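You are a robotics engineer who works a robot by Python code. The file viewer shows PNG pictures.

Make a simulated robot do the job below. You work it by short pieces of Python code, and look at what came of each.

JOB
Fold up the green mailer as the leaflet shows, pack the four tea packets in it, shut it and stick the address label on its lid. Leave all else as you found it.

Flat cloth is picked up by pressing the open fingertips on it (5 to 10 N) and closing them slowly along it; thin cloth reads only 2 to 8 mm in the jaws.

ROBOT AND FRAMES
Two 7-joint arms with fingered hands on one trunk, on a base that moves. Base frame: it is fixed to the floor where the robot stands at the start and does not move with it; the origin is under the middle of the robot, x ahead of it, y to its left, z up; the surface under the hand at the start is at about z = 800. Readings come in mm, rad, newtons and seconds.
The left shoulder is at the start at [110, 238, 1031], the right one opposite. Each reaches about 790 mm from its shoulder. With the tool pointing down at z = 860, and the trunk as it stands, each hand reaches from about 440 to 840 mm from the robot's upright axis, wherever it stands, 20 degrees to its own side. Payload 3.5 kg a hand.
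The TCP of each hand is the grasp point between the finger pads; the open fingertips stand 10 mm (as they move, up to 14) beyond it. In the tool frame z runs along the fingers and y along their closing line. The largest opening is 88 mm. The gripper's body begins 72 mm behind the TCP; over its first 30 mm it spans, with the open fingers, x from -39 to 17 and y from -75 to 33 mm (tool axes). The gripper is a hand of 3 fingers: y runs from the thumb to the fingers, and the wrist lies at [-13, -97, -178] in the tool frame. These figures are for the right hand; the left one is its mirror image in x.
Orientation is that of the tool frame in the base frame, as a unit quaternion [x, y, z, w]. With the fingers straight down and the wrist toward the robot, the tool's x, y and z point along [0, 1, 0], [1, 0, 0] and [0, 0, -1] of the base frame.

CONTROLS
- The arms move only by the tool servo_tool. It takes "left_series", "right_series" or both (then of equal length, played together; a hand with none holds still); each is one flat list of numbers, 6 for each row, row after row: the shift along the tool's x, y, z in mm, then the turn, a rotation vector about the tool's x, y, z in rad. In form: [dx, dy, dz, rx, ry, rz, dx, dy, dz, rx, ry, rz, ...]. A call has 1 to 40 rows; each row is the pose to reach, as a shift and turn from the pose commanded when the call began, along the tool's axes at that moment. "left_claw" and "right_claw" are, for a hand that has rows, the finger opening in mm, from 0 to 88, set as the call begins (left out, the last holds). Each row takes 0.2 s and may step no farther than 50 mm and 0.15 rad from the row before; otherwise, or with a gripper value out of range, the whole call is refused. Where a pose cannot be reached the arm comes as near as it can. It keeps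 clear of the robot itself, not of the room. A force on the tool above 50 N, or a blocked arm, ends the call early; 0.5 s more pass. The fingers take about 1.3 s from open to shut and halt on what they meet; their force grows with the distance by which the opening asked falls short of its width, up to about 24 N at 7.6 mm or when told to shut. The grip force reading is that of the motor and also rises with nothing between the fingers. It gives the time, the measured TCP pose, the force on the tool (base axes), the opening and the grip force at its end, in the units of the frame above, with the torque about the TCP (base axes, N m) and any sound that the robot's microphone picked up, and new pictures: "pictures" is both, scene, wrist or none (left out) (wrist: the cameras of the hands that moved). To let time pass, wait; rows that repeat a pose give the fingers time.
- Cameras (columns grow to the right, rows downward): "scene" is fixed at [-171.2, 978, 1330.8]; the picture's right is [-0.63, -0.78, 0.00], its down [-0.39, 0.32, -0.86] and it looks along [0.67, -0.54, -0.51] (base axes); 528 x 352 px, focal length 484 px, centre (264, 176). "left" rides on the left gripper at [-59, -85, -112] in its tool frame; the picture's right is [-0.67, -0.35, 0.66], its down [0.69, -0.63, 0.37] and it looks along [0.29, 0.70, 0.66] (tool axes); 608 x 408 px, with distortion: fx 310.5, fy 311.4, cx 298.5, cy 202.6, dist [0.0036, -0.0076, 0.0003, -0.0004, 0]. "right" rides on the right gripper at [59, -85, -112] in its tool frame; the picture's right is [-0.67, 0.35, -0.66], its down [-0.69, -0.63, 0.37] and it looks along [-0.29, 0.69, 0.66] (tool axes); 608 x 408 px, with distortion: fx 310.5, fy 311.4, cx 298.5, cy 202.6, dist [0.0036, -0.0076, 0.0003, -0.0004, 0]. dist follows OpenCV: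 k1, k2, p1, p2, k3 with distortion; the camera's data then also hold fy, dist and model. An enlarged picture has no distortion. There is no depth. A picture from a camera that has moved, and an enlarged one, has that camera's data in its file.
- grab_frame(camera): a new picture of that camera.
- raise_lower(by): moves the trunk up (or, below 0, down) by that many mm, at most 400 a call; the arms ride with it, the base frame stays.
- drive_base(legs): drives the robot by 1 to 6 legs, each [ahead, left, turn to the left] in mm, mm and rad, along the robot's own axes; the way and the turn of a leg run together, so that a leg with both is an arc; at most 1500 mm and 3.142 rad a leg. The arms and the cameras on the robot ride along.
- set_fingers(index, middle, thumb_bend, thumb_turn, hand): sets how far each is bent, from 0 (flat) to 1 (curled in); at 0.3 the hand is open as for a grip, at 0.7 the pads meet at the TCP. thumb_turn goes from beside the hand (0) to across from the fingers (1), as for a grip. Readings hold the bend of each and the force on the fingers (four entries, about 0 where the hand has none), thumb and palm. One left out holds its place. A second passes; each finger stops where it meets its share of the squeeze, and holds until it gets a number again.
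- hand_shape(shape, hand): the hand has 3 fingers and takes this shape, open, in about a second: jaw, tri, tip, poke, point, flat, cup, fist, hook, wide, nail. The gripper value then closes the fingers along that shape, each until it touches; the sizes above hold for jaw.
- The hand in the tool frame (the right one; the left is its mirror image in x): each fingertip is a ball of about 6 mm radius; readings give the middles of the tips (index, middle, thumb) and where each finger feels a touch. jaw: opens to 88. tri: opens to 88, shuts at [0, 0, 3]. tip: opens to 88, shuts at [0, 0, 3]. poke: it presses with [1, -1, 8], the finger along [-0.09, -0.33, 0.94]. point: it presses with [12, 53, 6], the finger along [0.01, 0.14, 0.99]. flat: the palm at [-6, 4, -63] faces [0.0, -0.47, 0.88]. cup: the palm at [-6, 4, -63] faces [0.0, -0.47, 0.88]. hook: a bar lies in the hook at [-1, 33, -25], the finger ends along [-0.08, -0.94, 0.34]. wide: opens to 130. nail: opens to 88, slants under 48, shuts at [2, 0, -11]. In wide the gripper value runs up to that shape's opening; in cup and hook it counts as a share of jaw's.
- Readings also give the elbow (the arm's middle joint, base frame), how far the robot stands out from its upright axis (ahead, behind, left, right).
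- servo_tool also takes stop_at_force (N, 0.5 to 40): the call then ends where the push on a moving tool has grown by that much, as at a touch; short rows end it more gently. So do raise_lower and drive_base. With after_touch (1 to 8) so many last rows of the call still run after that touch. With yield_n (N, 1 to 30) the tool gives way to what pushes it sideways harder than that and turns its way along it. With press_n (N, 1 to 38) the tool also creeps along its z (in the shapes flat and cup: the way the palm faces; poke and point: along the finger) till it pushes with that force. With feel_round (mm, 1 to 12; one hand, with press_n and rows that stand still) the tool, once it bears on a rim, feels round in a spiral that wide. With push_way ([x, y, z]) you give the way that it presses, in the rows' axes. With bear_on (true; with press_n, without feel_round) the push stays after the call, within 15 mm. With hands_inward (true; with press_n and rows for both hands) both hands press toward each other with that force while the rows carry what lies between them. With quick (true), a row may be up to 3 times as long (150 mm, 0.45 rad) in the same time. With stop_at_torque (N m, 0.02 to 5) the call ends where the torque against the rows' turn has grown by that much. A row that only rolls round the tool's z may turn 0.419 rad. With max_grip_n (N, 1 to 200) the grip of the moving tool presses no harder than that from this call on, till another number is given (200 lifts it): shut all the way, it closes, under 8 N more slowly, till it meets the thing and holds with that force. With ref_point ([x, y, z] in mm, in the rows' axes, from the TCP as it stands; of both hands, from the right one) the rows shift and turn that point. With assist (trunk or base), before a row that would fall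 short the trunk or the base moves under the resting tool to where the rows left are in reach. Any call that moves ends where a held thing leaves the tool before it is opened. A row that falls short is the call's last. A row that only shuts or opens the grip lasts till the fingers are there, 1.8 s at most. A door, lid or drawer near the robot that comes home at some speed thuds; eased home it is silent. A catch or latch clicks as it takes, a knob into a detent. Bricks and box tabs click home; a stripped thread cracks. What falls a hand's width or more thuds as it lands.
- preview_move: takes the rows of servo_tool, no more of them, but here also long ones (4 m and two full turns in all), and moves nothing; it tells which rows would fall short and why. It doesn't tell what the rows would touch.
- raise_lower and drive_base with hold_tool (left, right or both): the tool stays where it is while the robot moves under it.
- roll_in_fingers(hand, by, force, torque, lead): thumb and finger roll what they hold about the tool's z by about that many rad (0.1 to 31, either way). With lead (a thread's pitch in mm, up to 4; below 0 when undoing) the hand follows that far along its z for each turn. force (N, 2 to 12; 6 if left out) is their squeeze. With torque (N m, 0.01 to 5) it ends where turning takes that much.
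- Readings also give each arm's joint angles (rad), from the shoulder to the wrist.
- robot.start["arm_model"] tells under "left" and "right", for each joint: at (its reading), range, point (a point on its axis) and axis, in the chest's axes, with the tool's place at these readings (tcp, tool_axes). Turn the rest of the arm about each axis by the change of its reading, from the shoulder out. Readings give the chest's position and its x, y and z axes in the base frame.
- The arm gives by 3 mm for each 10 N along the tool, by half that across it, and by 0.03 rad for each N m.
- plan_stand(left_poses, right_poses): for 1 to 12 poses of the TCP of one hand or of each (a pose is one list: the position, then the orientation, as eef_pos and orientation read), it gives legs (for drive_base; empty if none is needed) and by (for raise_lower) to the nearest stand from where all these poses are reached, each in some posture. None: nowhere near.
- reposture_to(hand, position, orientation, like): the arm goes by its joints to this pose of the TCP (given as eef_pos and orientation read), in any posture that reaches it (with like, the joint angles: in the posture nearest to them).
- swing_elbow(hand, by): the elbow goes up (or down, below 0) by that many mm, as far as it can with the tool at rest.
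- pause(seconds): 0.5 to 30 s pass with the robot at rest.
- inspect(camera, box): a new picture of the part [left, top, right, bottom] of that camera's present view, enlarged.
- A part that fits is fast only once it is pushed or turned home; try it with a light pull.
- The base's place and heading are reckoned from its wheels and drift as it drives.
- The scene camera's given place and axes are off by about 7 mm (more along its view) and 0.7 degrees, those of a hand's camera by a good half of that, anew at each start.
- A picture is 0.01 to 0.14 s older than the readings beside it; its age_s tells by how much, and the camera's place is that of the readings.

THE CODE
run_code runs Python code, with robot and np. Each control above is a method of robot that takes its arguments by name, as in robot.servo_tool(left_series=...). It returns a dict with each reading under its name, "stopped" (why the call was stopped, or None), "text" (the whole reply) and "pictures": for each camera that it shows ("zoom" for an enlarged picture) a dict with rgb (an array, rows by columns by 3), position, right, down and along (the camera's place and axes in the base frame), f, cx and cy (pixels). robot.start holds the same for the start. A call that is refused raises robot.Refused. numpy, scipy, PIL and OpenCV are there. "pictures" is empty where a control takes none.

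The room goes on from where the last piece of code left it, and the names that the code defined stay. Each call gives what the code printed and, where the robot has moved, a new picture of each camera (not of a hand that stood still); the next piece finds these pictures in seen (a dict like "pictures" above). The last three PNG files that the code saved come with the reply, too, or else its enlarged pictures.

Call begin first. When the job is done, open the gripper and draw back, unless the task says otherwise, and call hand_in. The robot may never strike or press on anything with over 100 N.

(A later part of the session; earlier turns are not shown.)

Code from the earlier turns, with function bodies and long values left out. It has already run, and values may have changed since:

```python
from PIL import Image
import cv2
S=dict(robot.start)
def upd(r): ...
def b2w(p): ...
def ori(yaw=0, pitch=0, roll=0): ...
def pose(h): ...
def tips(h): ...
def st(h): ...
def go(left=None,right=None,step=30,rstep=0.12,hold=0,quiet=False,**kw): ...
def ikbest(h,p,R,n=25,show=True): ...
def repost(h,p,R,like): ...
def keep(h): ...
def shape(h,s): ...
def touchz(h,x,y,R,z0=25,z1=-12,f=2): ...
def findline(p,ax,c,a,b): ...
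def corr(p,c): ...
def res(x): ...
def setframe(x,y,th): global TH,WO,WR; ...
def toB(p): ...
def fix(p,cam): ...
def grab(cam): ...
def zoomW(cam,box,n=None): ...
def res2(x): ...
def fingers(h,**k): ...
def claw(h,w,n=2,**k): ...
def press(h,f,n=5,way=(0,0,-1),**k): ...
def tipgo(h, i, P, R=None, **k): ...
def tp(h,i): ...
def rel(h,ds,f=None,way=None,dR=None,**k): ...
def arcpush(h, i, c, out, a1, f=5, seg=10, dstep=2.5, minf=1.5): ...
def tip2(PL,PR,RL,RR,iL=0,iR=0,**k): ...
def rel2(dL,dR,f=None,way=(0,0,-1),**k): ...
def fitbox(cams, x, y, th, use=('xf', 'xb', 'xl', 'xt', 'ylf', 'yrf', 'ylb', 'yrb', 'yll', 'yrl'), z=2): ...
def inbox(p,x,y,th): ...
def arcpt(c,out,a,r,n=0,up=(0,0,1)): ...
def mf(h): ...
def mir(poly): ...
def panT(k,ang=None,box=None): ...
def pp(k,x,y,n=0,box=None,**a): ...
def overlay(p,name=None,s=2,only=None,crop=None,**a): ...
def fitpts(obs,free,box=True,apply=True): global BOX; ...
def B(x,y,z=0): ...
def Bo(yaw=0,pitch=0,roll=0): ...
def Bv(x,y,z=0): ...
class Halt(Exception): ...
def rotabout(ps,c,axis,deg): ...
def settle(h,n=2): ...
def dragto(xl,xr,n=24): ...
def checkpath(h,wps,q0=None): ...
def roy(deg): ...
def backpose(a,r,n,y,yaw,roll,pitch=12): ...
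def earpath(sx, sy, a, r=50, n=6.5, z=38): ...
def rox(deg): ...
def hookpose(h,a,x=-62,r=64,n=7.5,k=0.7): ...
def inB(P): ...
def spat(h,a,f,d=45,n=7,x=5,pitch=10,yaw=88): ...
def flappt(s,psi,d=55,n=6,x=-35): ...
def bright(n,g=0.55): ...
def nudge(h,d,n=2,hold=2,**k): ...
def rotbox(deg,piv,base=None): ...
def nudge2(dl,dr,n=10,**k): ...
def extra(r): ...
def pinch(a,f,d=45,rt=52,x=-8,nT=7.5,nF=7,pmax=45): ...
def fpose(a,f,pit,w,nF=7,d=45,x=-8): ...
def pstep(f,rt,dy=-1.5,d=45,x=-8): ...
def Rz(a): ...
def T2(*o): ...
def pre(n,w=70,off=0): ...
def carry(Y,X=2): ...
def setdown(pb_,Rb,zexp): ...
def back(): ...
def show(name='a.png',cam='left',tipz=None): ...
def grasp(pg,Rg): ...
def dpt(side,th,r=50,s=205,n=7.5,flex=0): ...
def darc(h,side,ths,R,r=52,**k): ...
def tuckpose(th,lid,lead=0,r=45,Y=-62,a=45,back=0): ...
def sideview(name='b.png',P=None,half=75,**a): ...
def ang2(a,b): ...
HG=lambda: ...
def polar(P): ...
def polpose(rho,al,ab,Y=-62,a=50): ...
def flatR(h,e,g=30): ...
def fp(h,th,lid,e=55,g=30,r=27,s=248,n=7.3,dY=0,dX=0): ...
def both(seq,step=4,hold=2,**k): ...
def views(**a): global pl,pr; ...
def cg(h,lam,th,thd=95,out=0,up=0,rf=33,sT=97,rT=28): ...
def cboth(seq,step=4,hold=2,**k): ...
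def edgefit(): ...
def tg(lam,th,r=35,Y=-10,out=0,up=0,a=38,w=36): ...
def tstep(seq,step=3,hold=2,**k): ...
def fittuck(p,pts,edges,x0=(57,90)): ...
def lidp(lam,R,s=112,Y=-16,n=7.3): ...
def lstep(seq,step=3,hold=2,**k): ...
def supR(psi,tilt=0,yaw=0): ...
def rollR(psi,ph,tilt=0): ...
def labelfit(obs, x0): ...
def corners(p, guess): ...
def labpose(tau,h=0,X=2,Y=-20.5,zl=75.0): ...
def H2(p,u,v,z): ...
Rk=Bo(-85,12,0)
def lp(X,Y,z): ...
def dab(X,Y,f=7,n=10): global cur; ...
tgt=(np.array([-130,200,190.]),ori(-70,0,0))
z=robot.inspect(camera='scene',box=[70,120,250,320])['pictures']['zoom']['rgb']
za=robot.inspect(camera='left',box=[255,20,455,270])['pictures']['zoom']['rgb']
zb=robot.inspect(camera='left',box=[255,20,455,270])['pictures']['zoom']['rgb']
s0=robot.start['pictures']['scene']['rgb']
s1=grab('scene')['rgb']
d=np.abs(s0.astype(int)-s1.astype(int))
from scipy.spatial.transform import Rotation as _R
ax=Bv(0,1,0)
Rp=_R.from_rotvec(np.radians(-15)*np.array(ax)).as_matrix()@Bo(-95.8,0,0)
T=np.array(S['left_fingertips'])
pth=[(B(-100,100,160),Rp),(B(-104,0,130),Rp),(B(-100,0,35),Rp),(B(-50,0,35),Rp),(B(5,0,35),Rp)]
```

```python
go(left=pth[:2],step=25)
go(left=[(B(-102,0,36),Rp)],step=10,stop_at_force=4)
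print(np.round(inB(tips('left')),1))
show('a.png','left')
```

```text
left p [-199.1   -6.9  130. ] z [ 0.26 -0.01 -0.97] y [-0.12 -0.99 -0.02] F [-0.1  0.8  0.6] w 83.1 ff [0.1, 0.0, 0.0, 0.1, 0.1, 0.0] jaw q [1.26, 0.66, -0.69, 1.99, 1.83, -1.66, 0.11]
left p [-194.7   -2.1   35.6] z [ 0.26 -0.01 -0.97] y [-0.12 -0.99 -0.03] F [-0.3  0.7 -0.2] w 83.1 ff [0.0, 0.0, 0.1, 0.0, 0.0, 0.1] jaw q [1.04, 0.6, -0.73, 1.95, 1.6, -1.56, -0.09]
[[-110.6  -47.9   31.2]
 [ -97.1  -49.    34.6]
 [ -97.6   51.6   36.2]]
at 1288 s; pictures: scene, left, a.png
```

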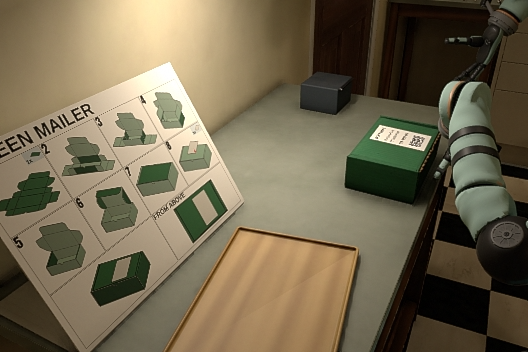

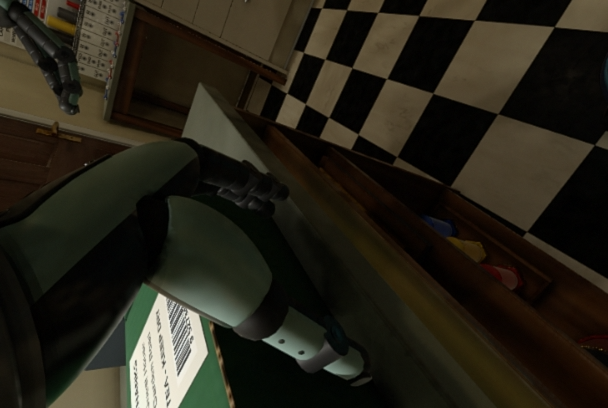

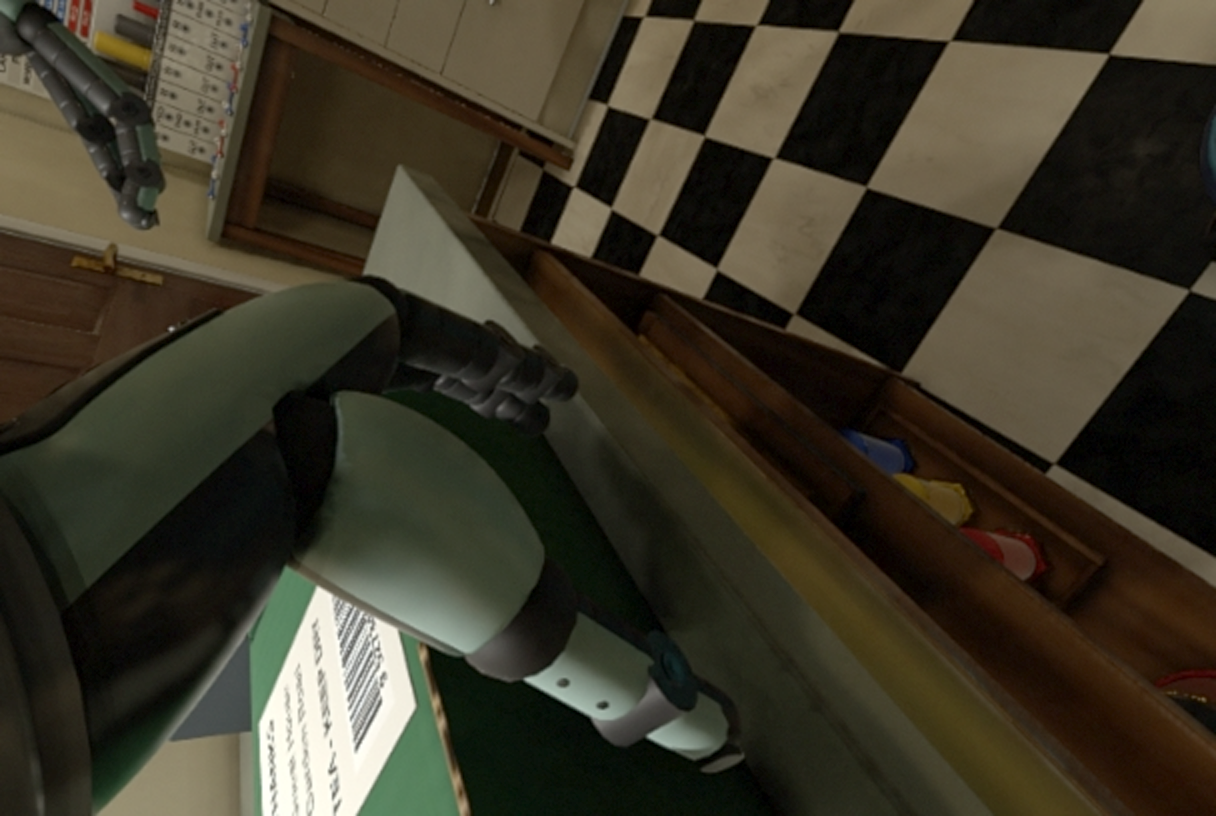

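```python
go(left=[(B(-60,0,36),Rp)],step=4,stop_at_force=5)
go(left=[(B(3,0,36),Rp)],step=4,stop_at_force=5)
print(np.round(inB(tips('left')),1))
p=inB(pose('left')[0])
go(left=[(B(p[0]-30,0,38),Rp),(B(p[0]-45,0,150),Rp),(np.array([-150,190,200.]),ori(-70,0,0))],step=20)
show('a.png','left')
z=robot.inspect(camera='scene',box=[290,85,450,215])['pictures']['zoom']['rgb']; Image.fromarray(cv2.resize(z,None,fx=2,fy=2,interpolation=cv2.INTER_CUBIC)).save('b.png')
```

```text
left p [-150.1   -5.8   36.3] z [ 0.26 -0.   -0.97] y [-0.13 -0.99 -0.03] F [-0.3 -0.2 -0.5] w 87.9 ff [0.0, 0.2, 0.0, 0.0, 0.0, 0.0] jaw q [1.09, 0.55, -0.7, 1.77, 1.64, -1.56, -0.21]
left p [-91.4  -6.8  35.9] z [ 0.26 -0.   -0.97] y [-0.13 -0.99 -0.03] F [ 0.3 -0.1 -0.5] w 83.6 ff [0.0, 0.5, 0.0, 0.0, 0.3, 0.1] jaw q [1.18, 0.48, -0.67, 1.48, 1.69, -1.53, -0.41]
[[ -7.3 -49.8  31.4]
 [  7.6 -52.   33.6]
 [  6.6  48.9  35.9]]
left p [-150.1  192.   199.2] z [-0. -0. -1.] y [ 0.34 -0.94  0.  ] F [ 0.5 -0.   0.5] w 83.2 ff [0.0, 0.0, 0.0, 0.0, 0.0, 0.0] jaw q [1.18, 1.17, -0.46, 1.83, 2.29, -1.72, 0.18]
at 1302 s; pictures: scene, left, a.png, b.png
```

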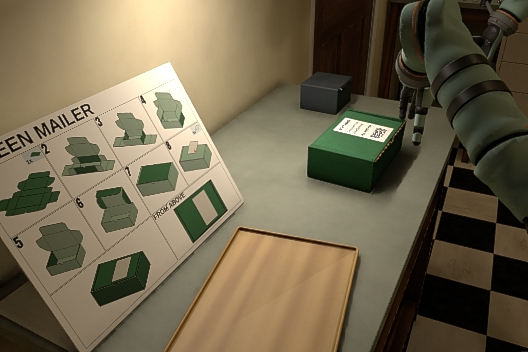

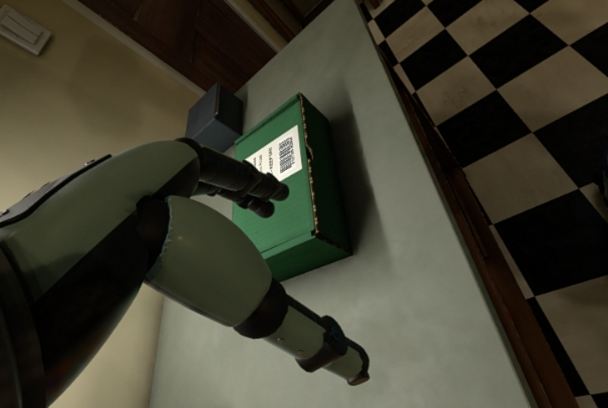

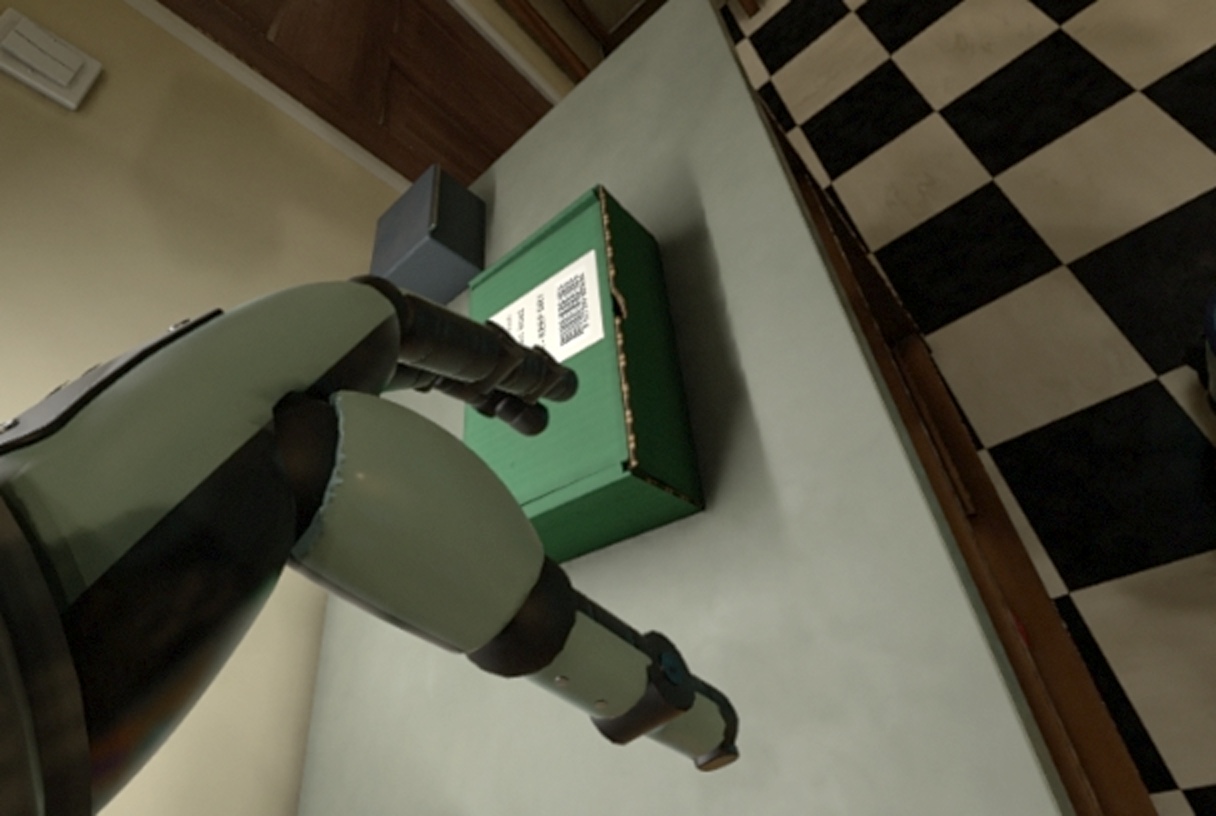

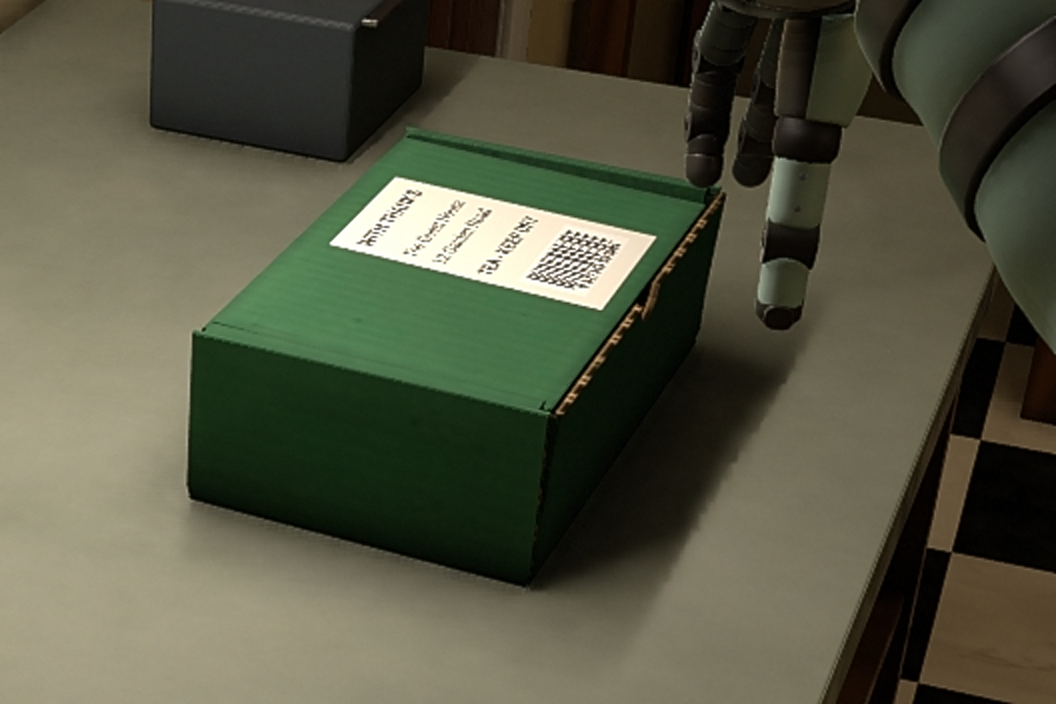

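```python
upd(robot.pause(seconds=8)); st('left'); st('right')
z=robot.inspect(camera='scene',box=[290,85,450,215])['pictures']['zoom']['rgb']; Image.fromarray(cv2.resize(z,None,fx=2,fy=2,interpolation=cv2.INTER_CUBIC)).save('a.png')
```

```text
left p [-150.2  192.2  199.7] z [-0. -0. -1.] y [ 0.33 -0.94  0.  ] F [-0.2  0.3  0.6] w 83.2 ff [0.0, 0.0, 0.1, 0.0, 0.1, 0.0] jaw q [1.18, 1.17, -0.46, 1.83, 2.3, -1.72, 0.18]
right p [-148.7 -217.4  190. ] z [ 0.8   0.53 -0.28] y [-0.3  -0.04 -0.95] F [-0.3  0.2  1.5] w 80.7 ff [0.0, 0.1, 0.0, 0.0, 0.0, 0.0] jaw q [1.4, 1.67, -1.03, 2.27, -1.82, 1.01, 0.25]
at 1312 s; pictures: scene, a.png
```

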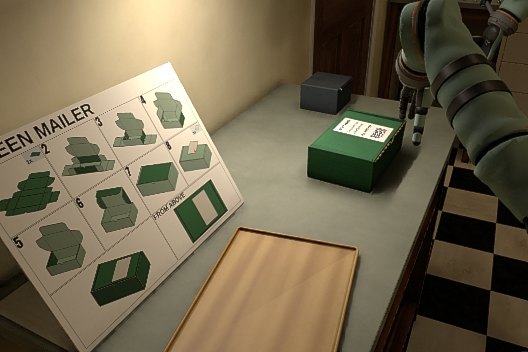

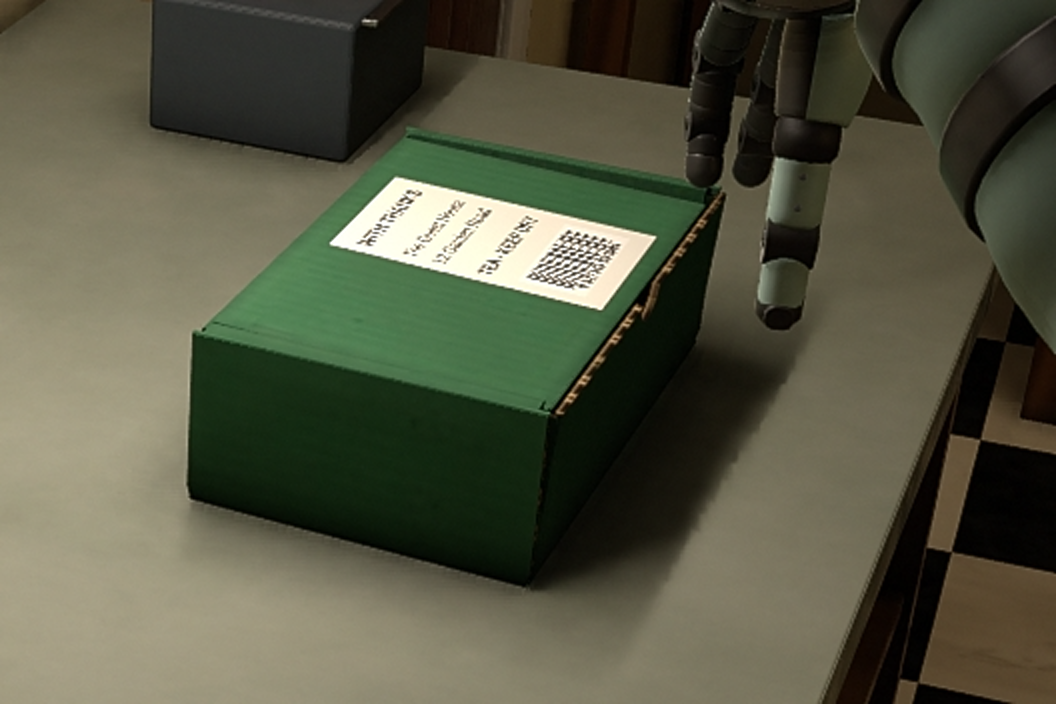

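Request:
hand_in()

```text
Handed in.
```

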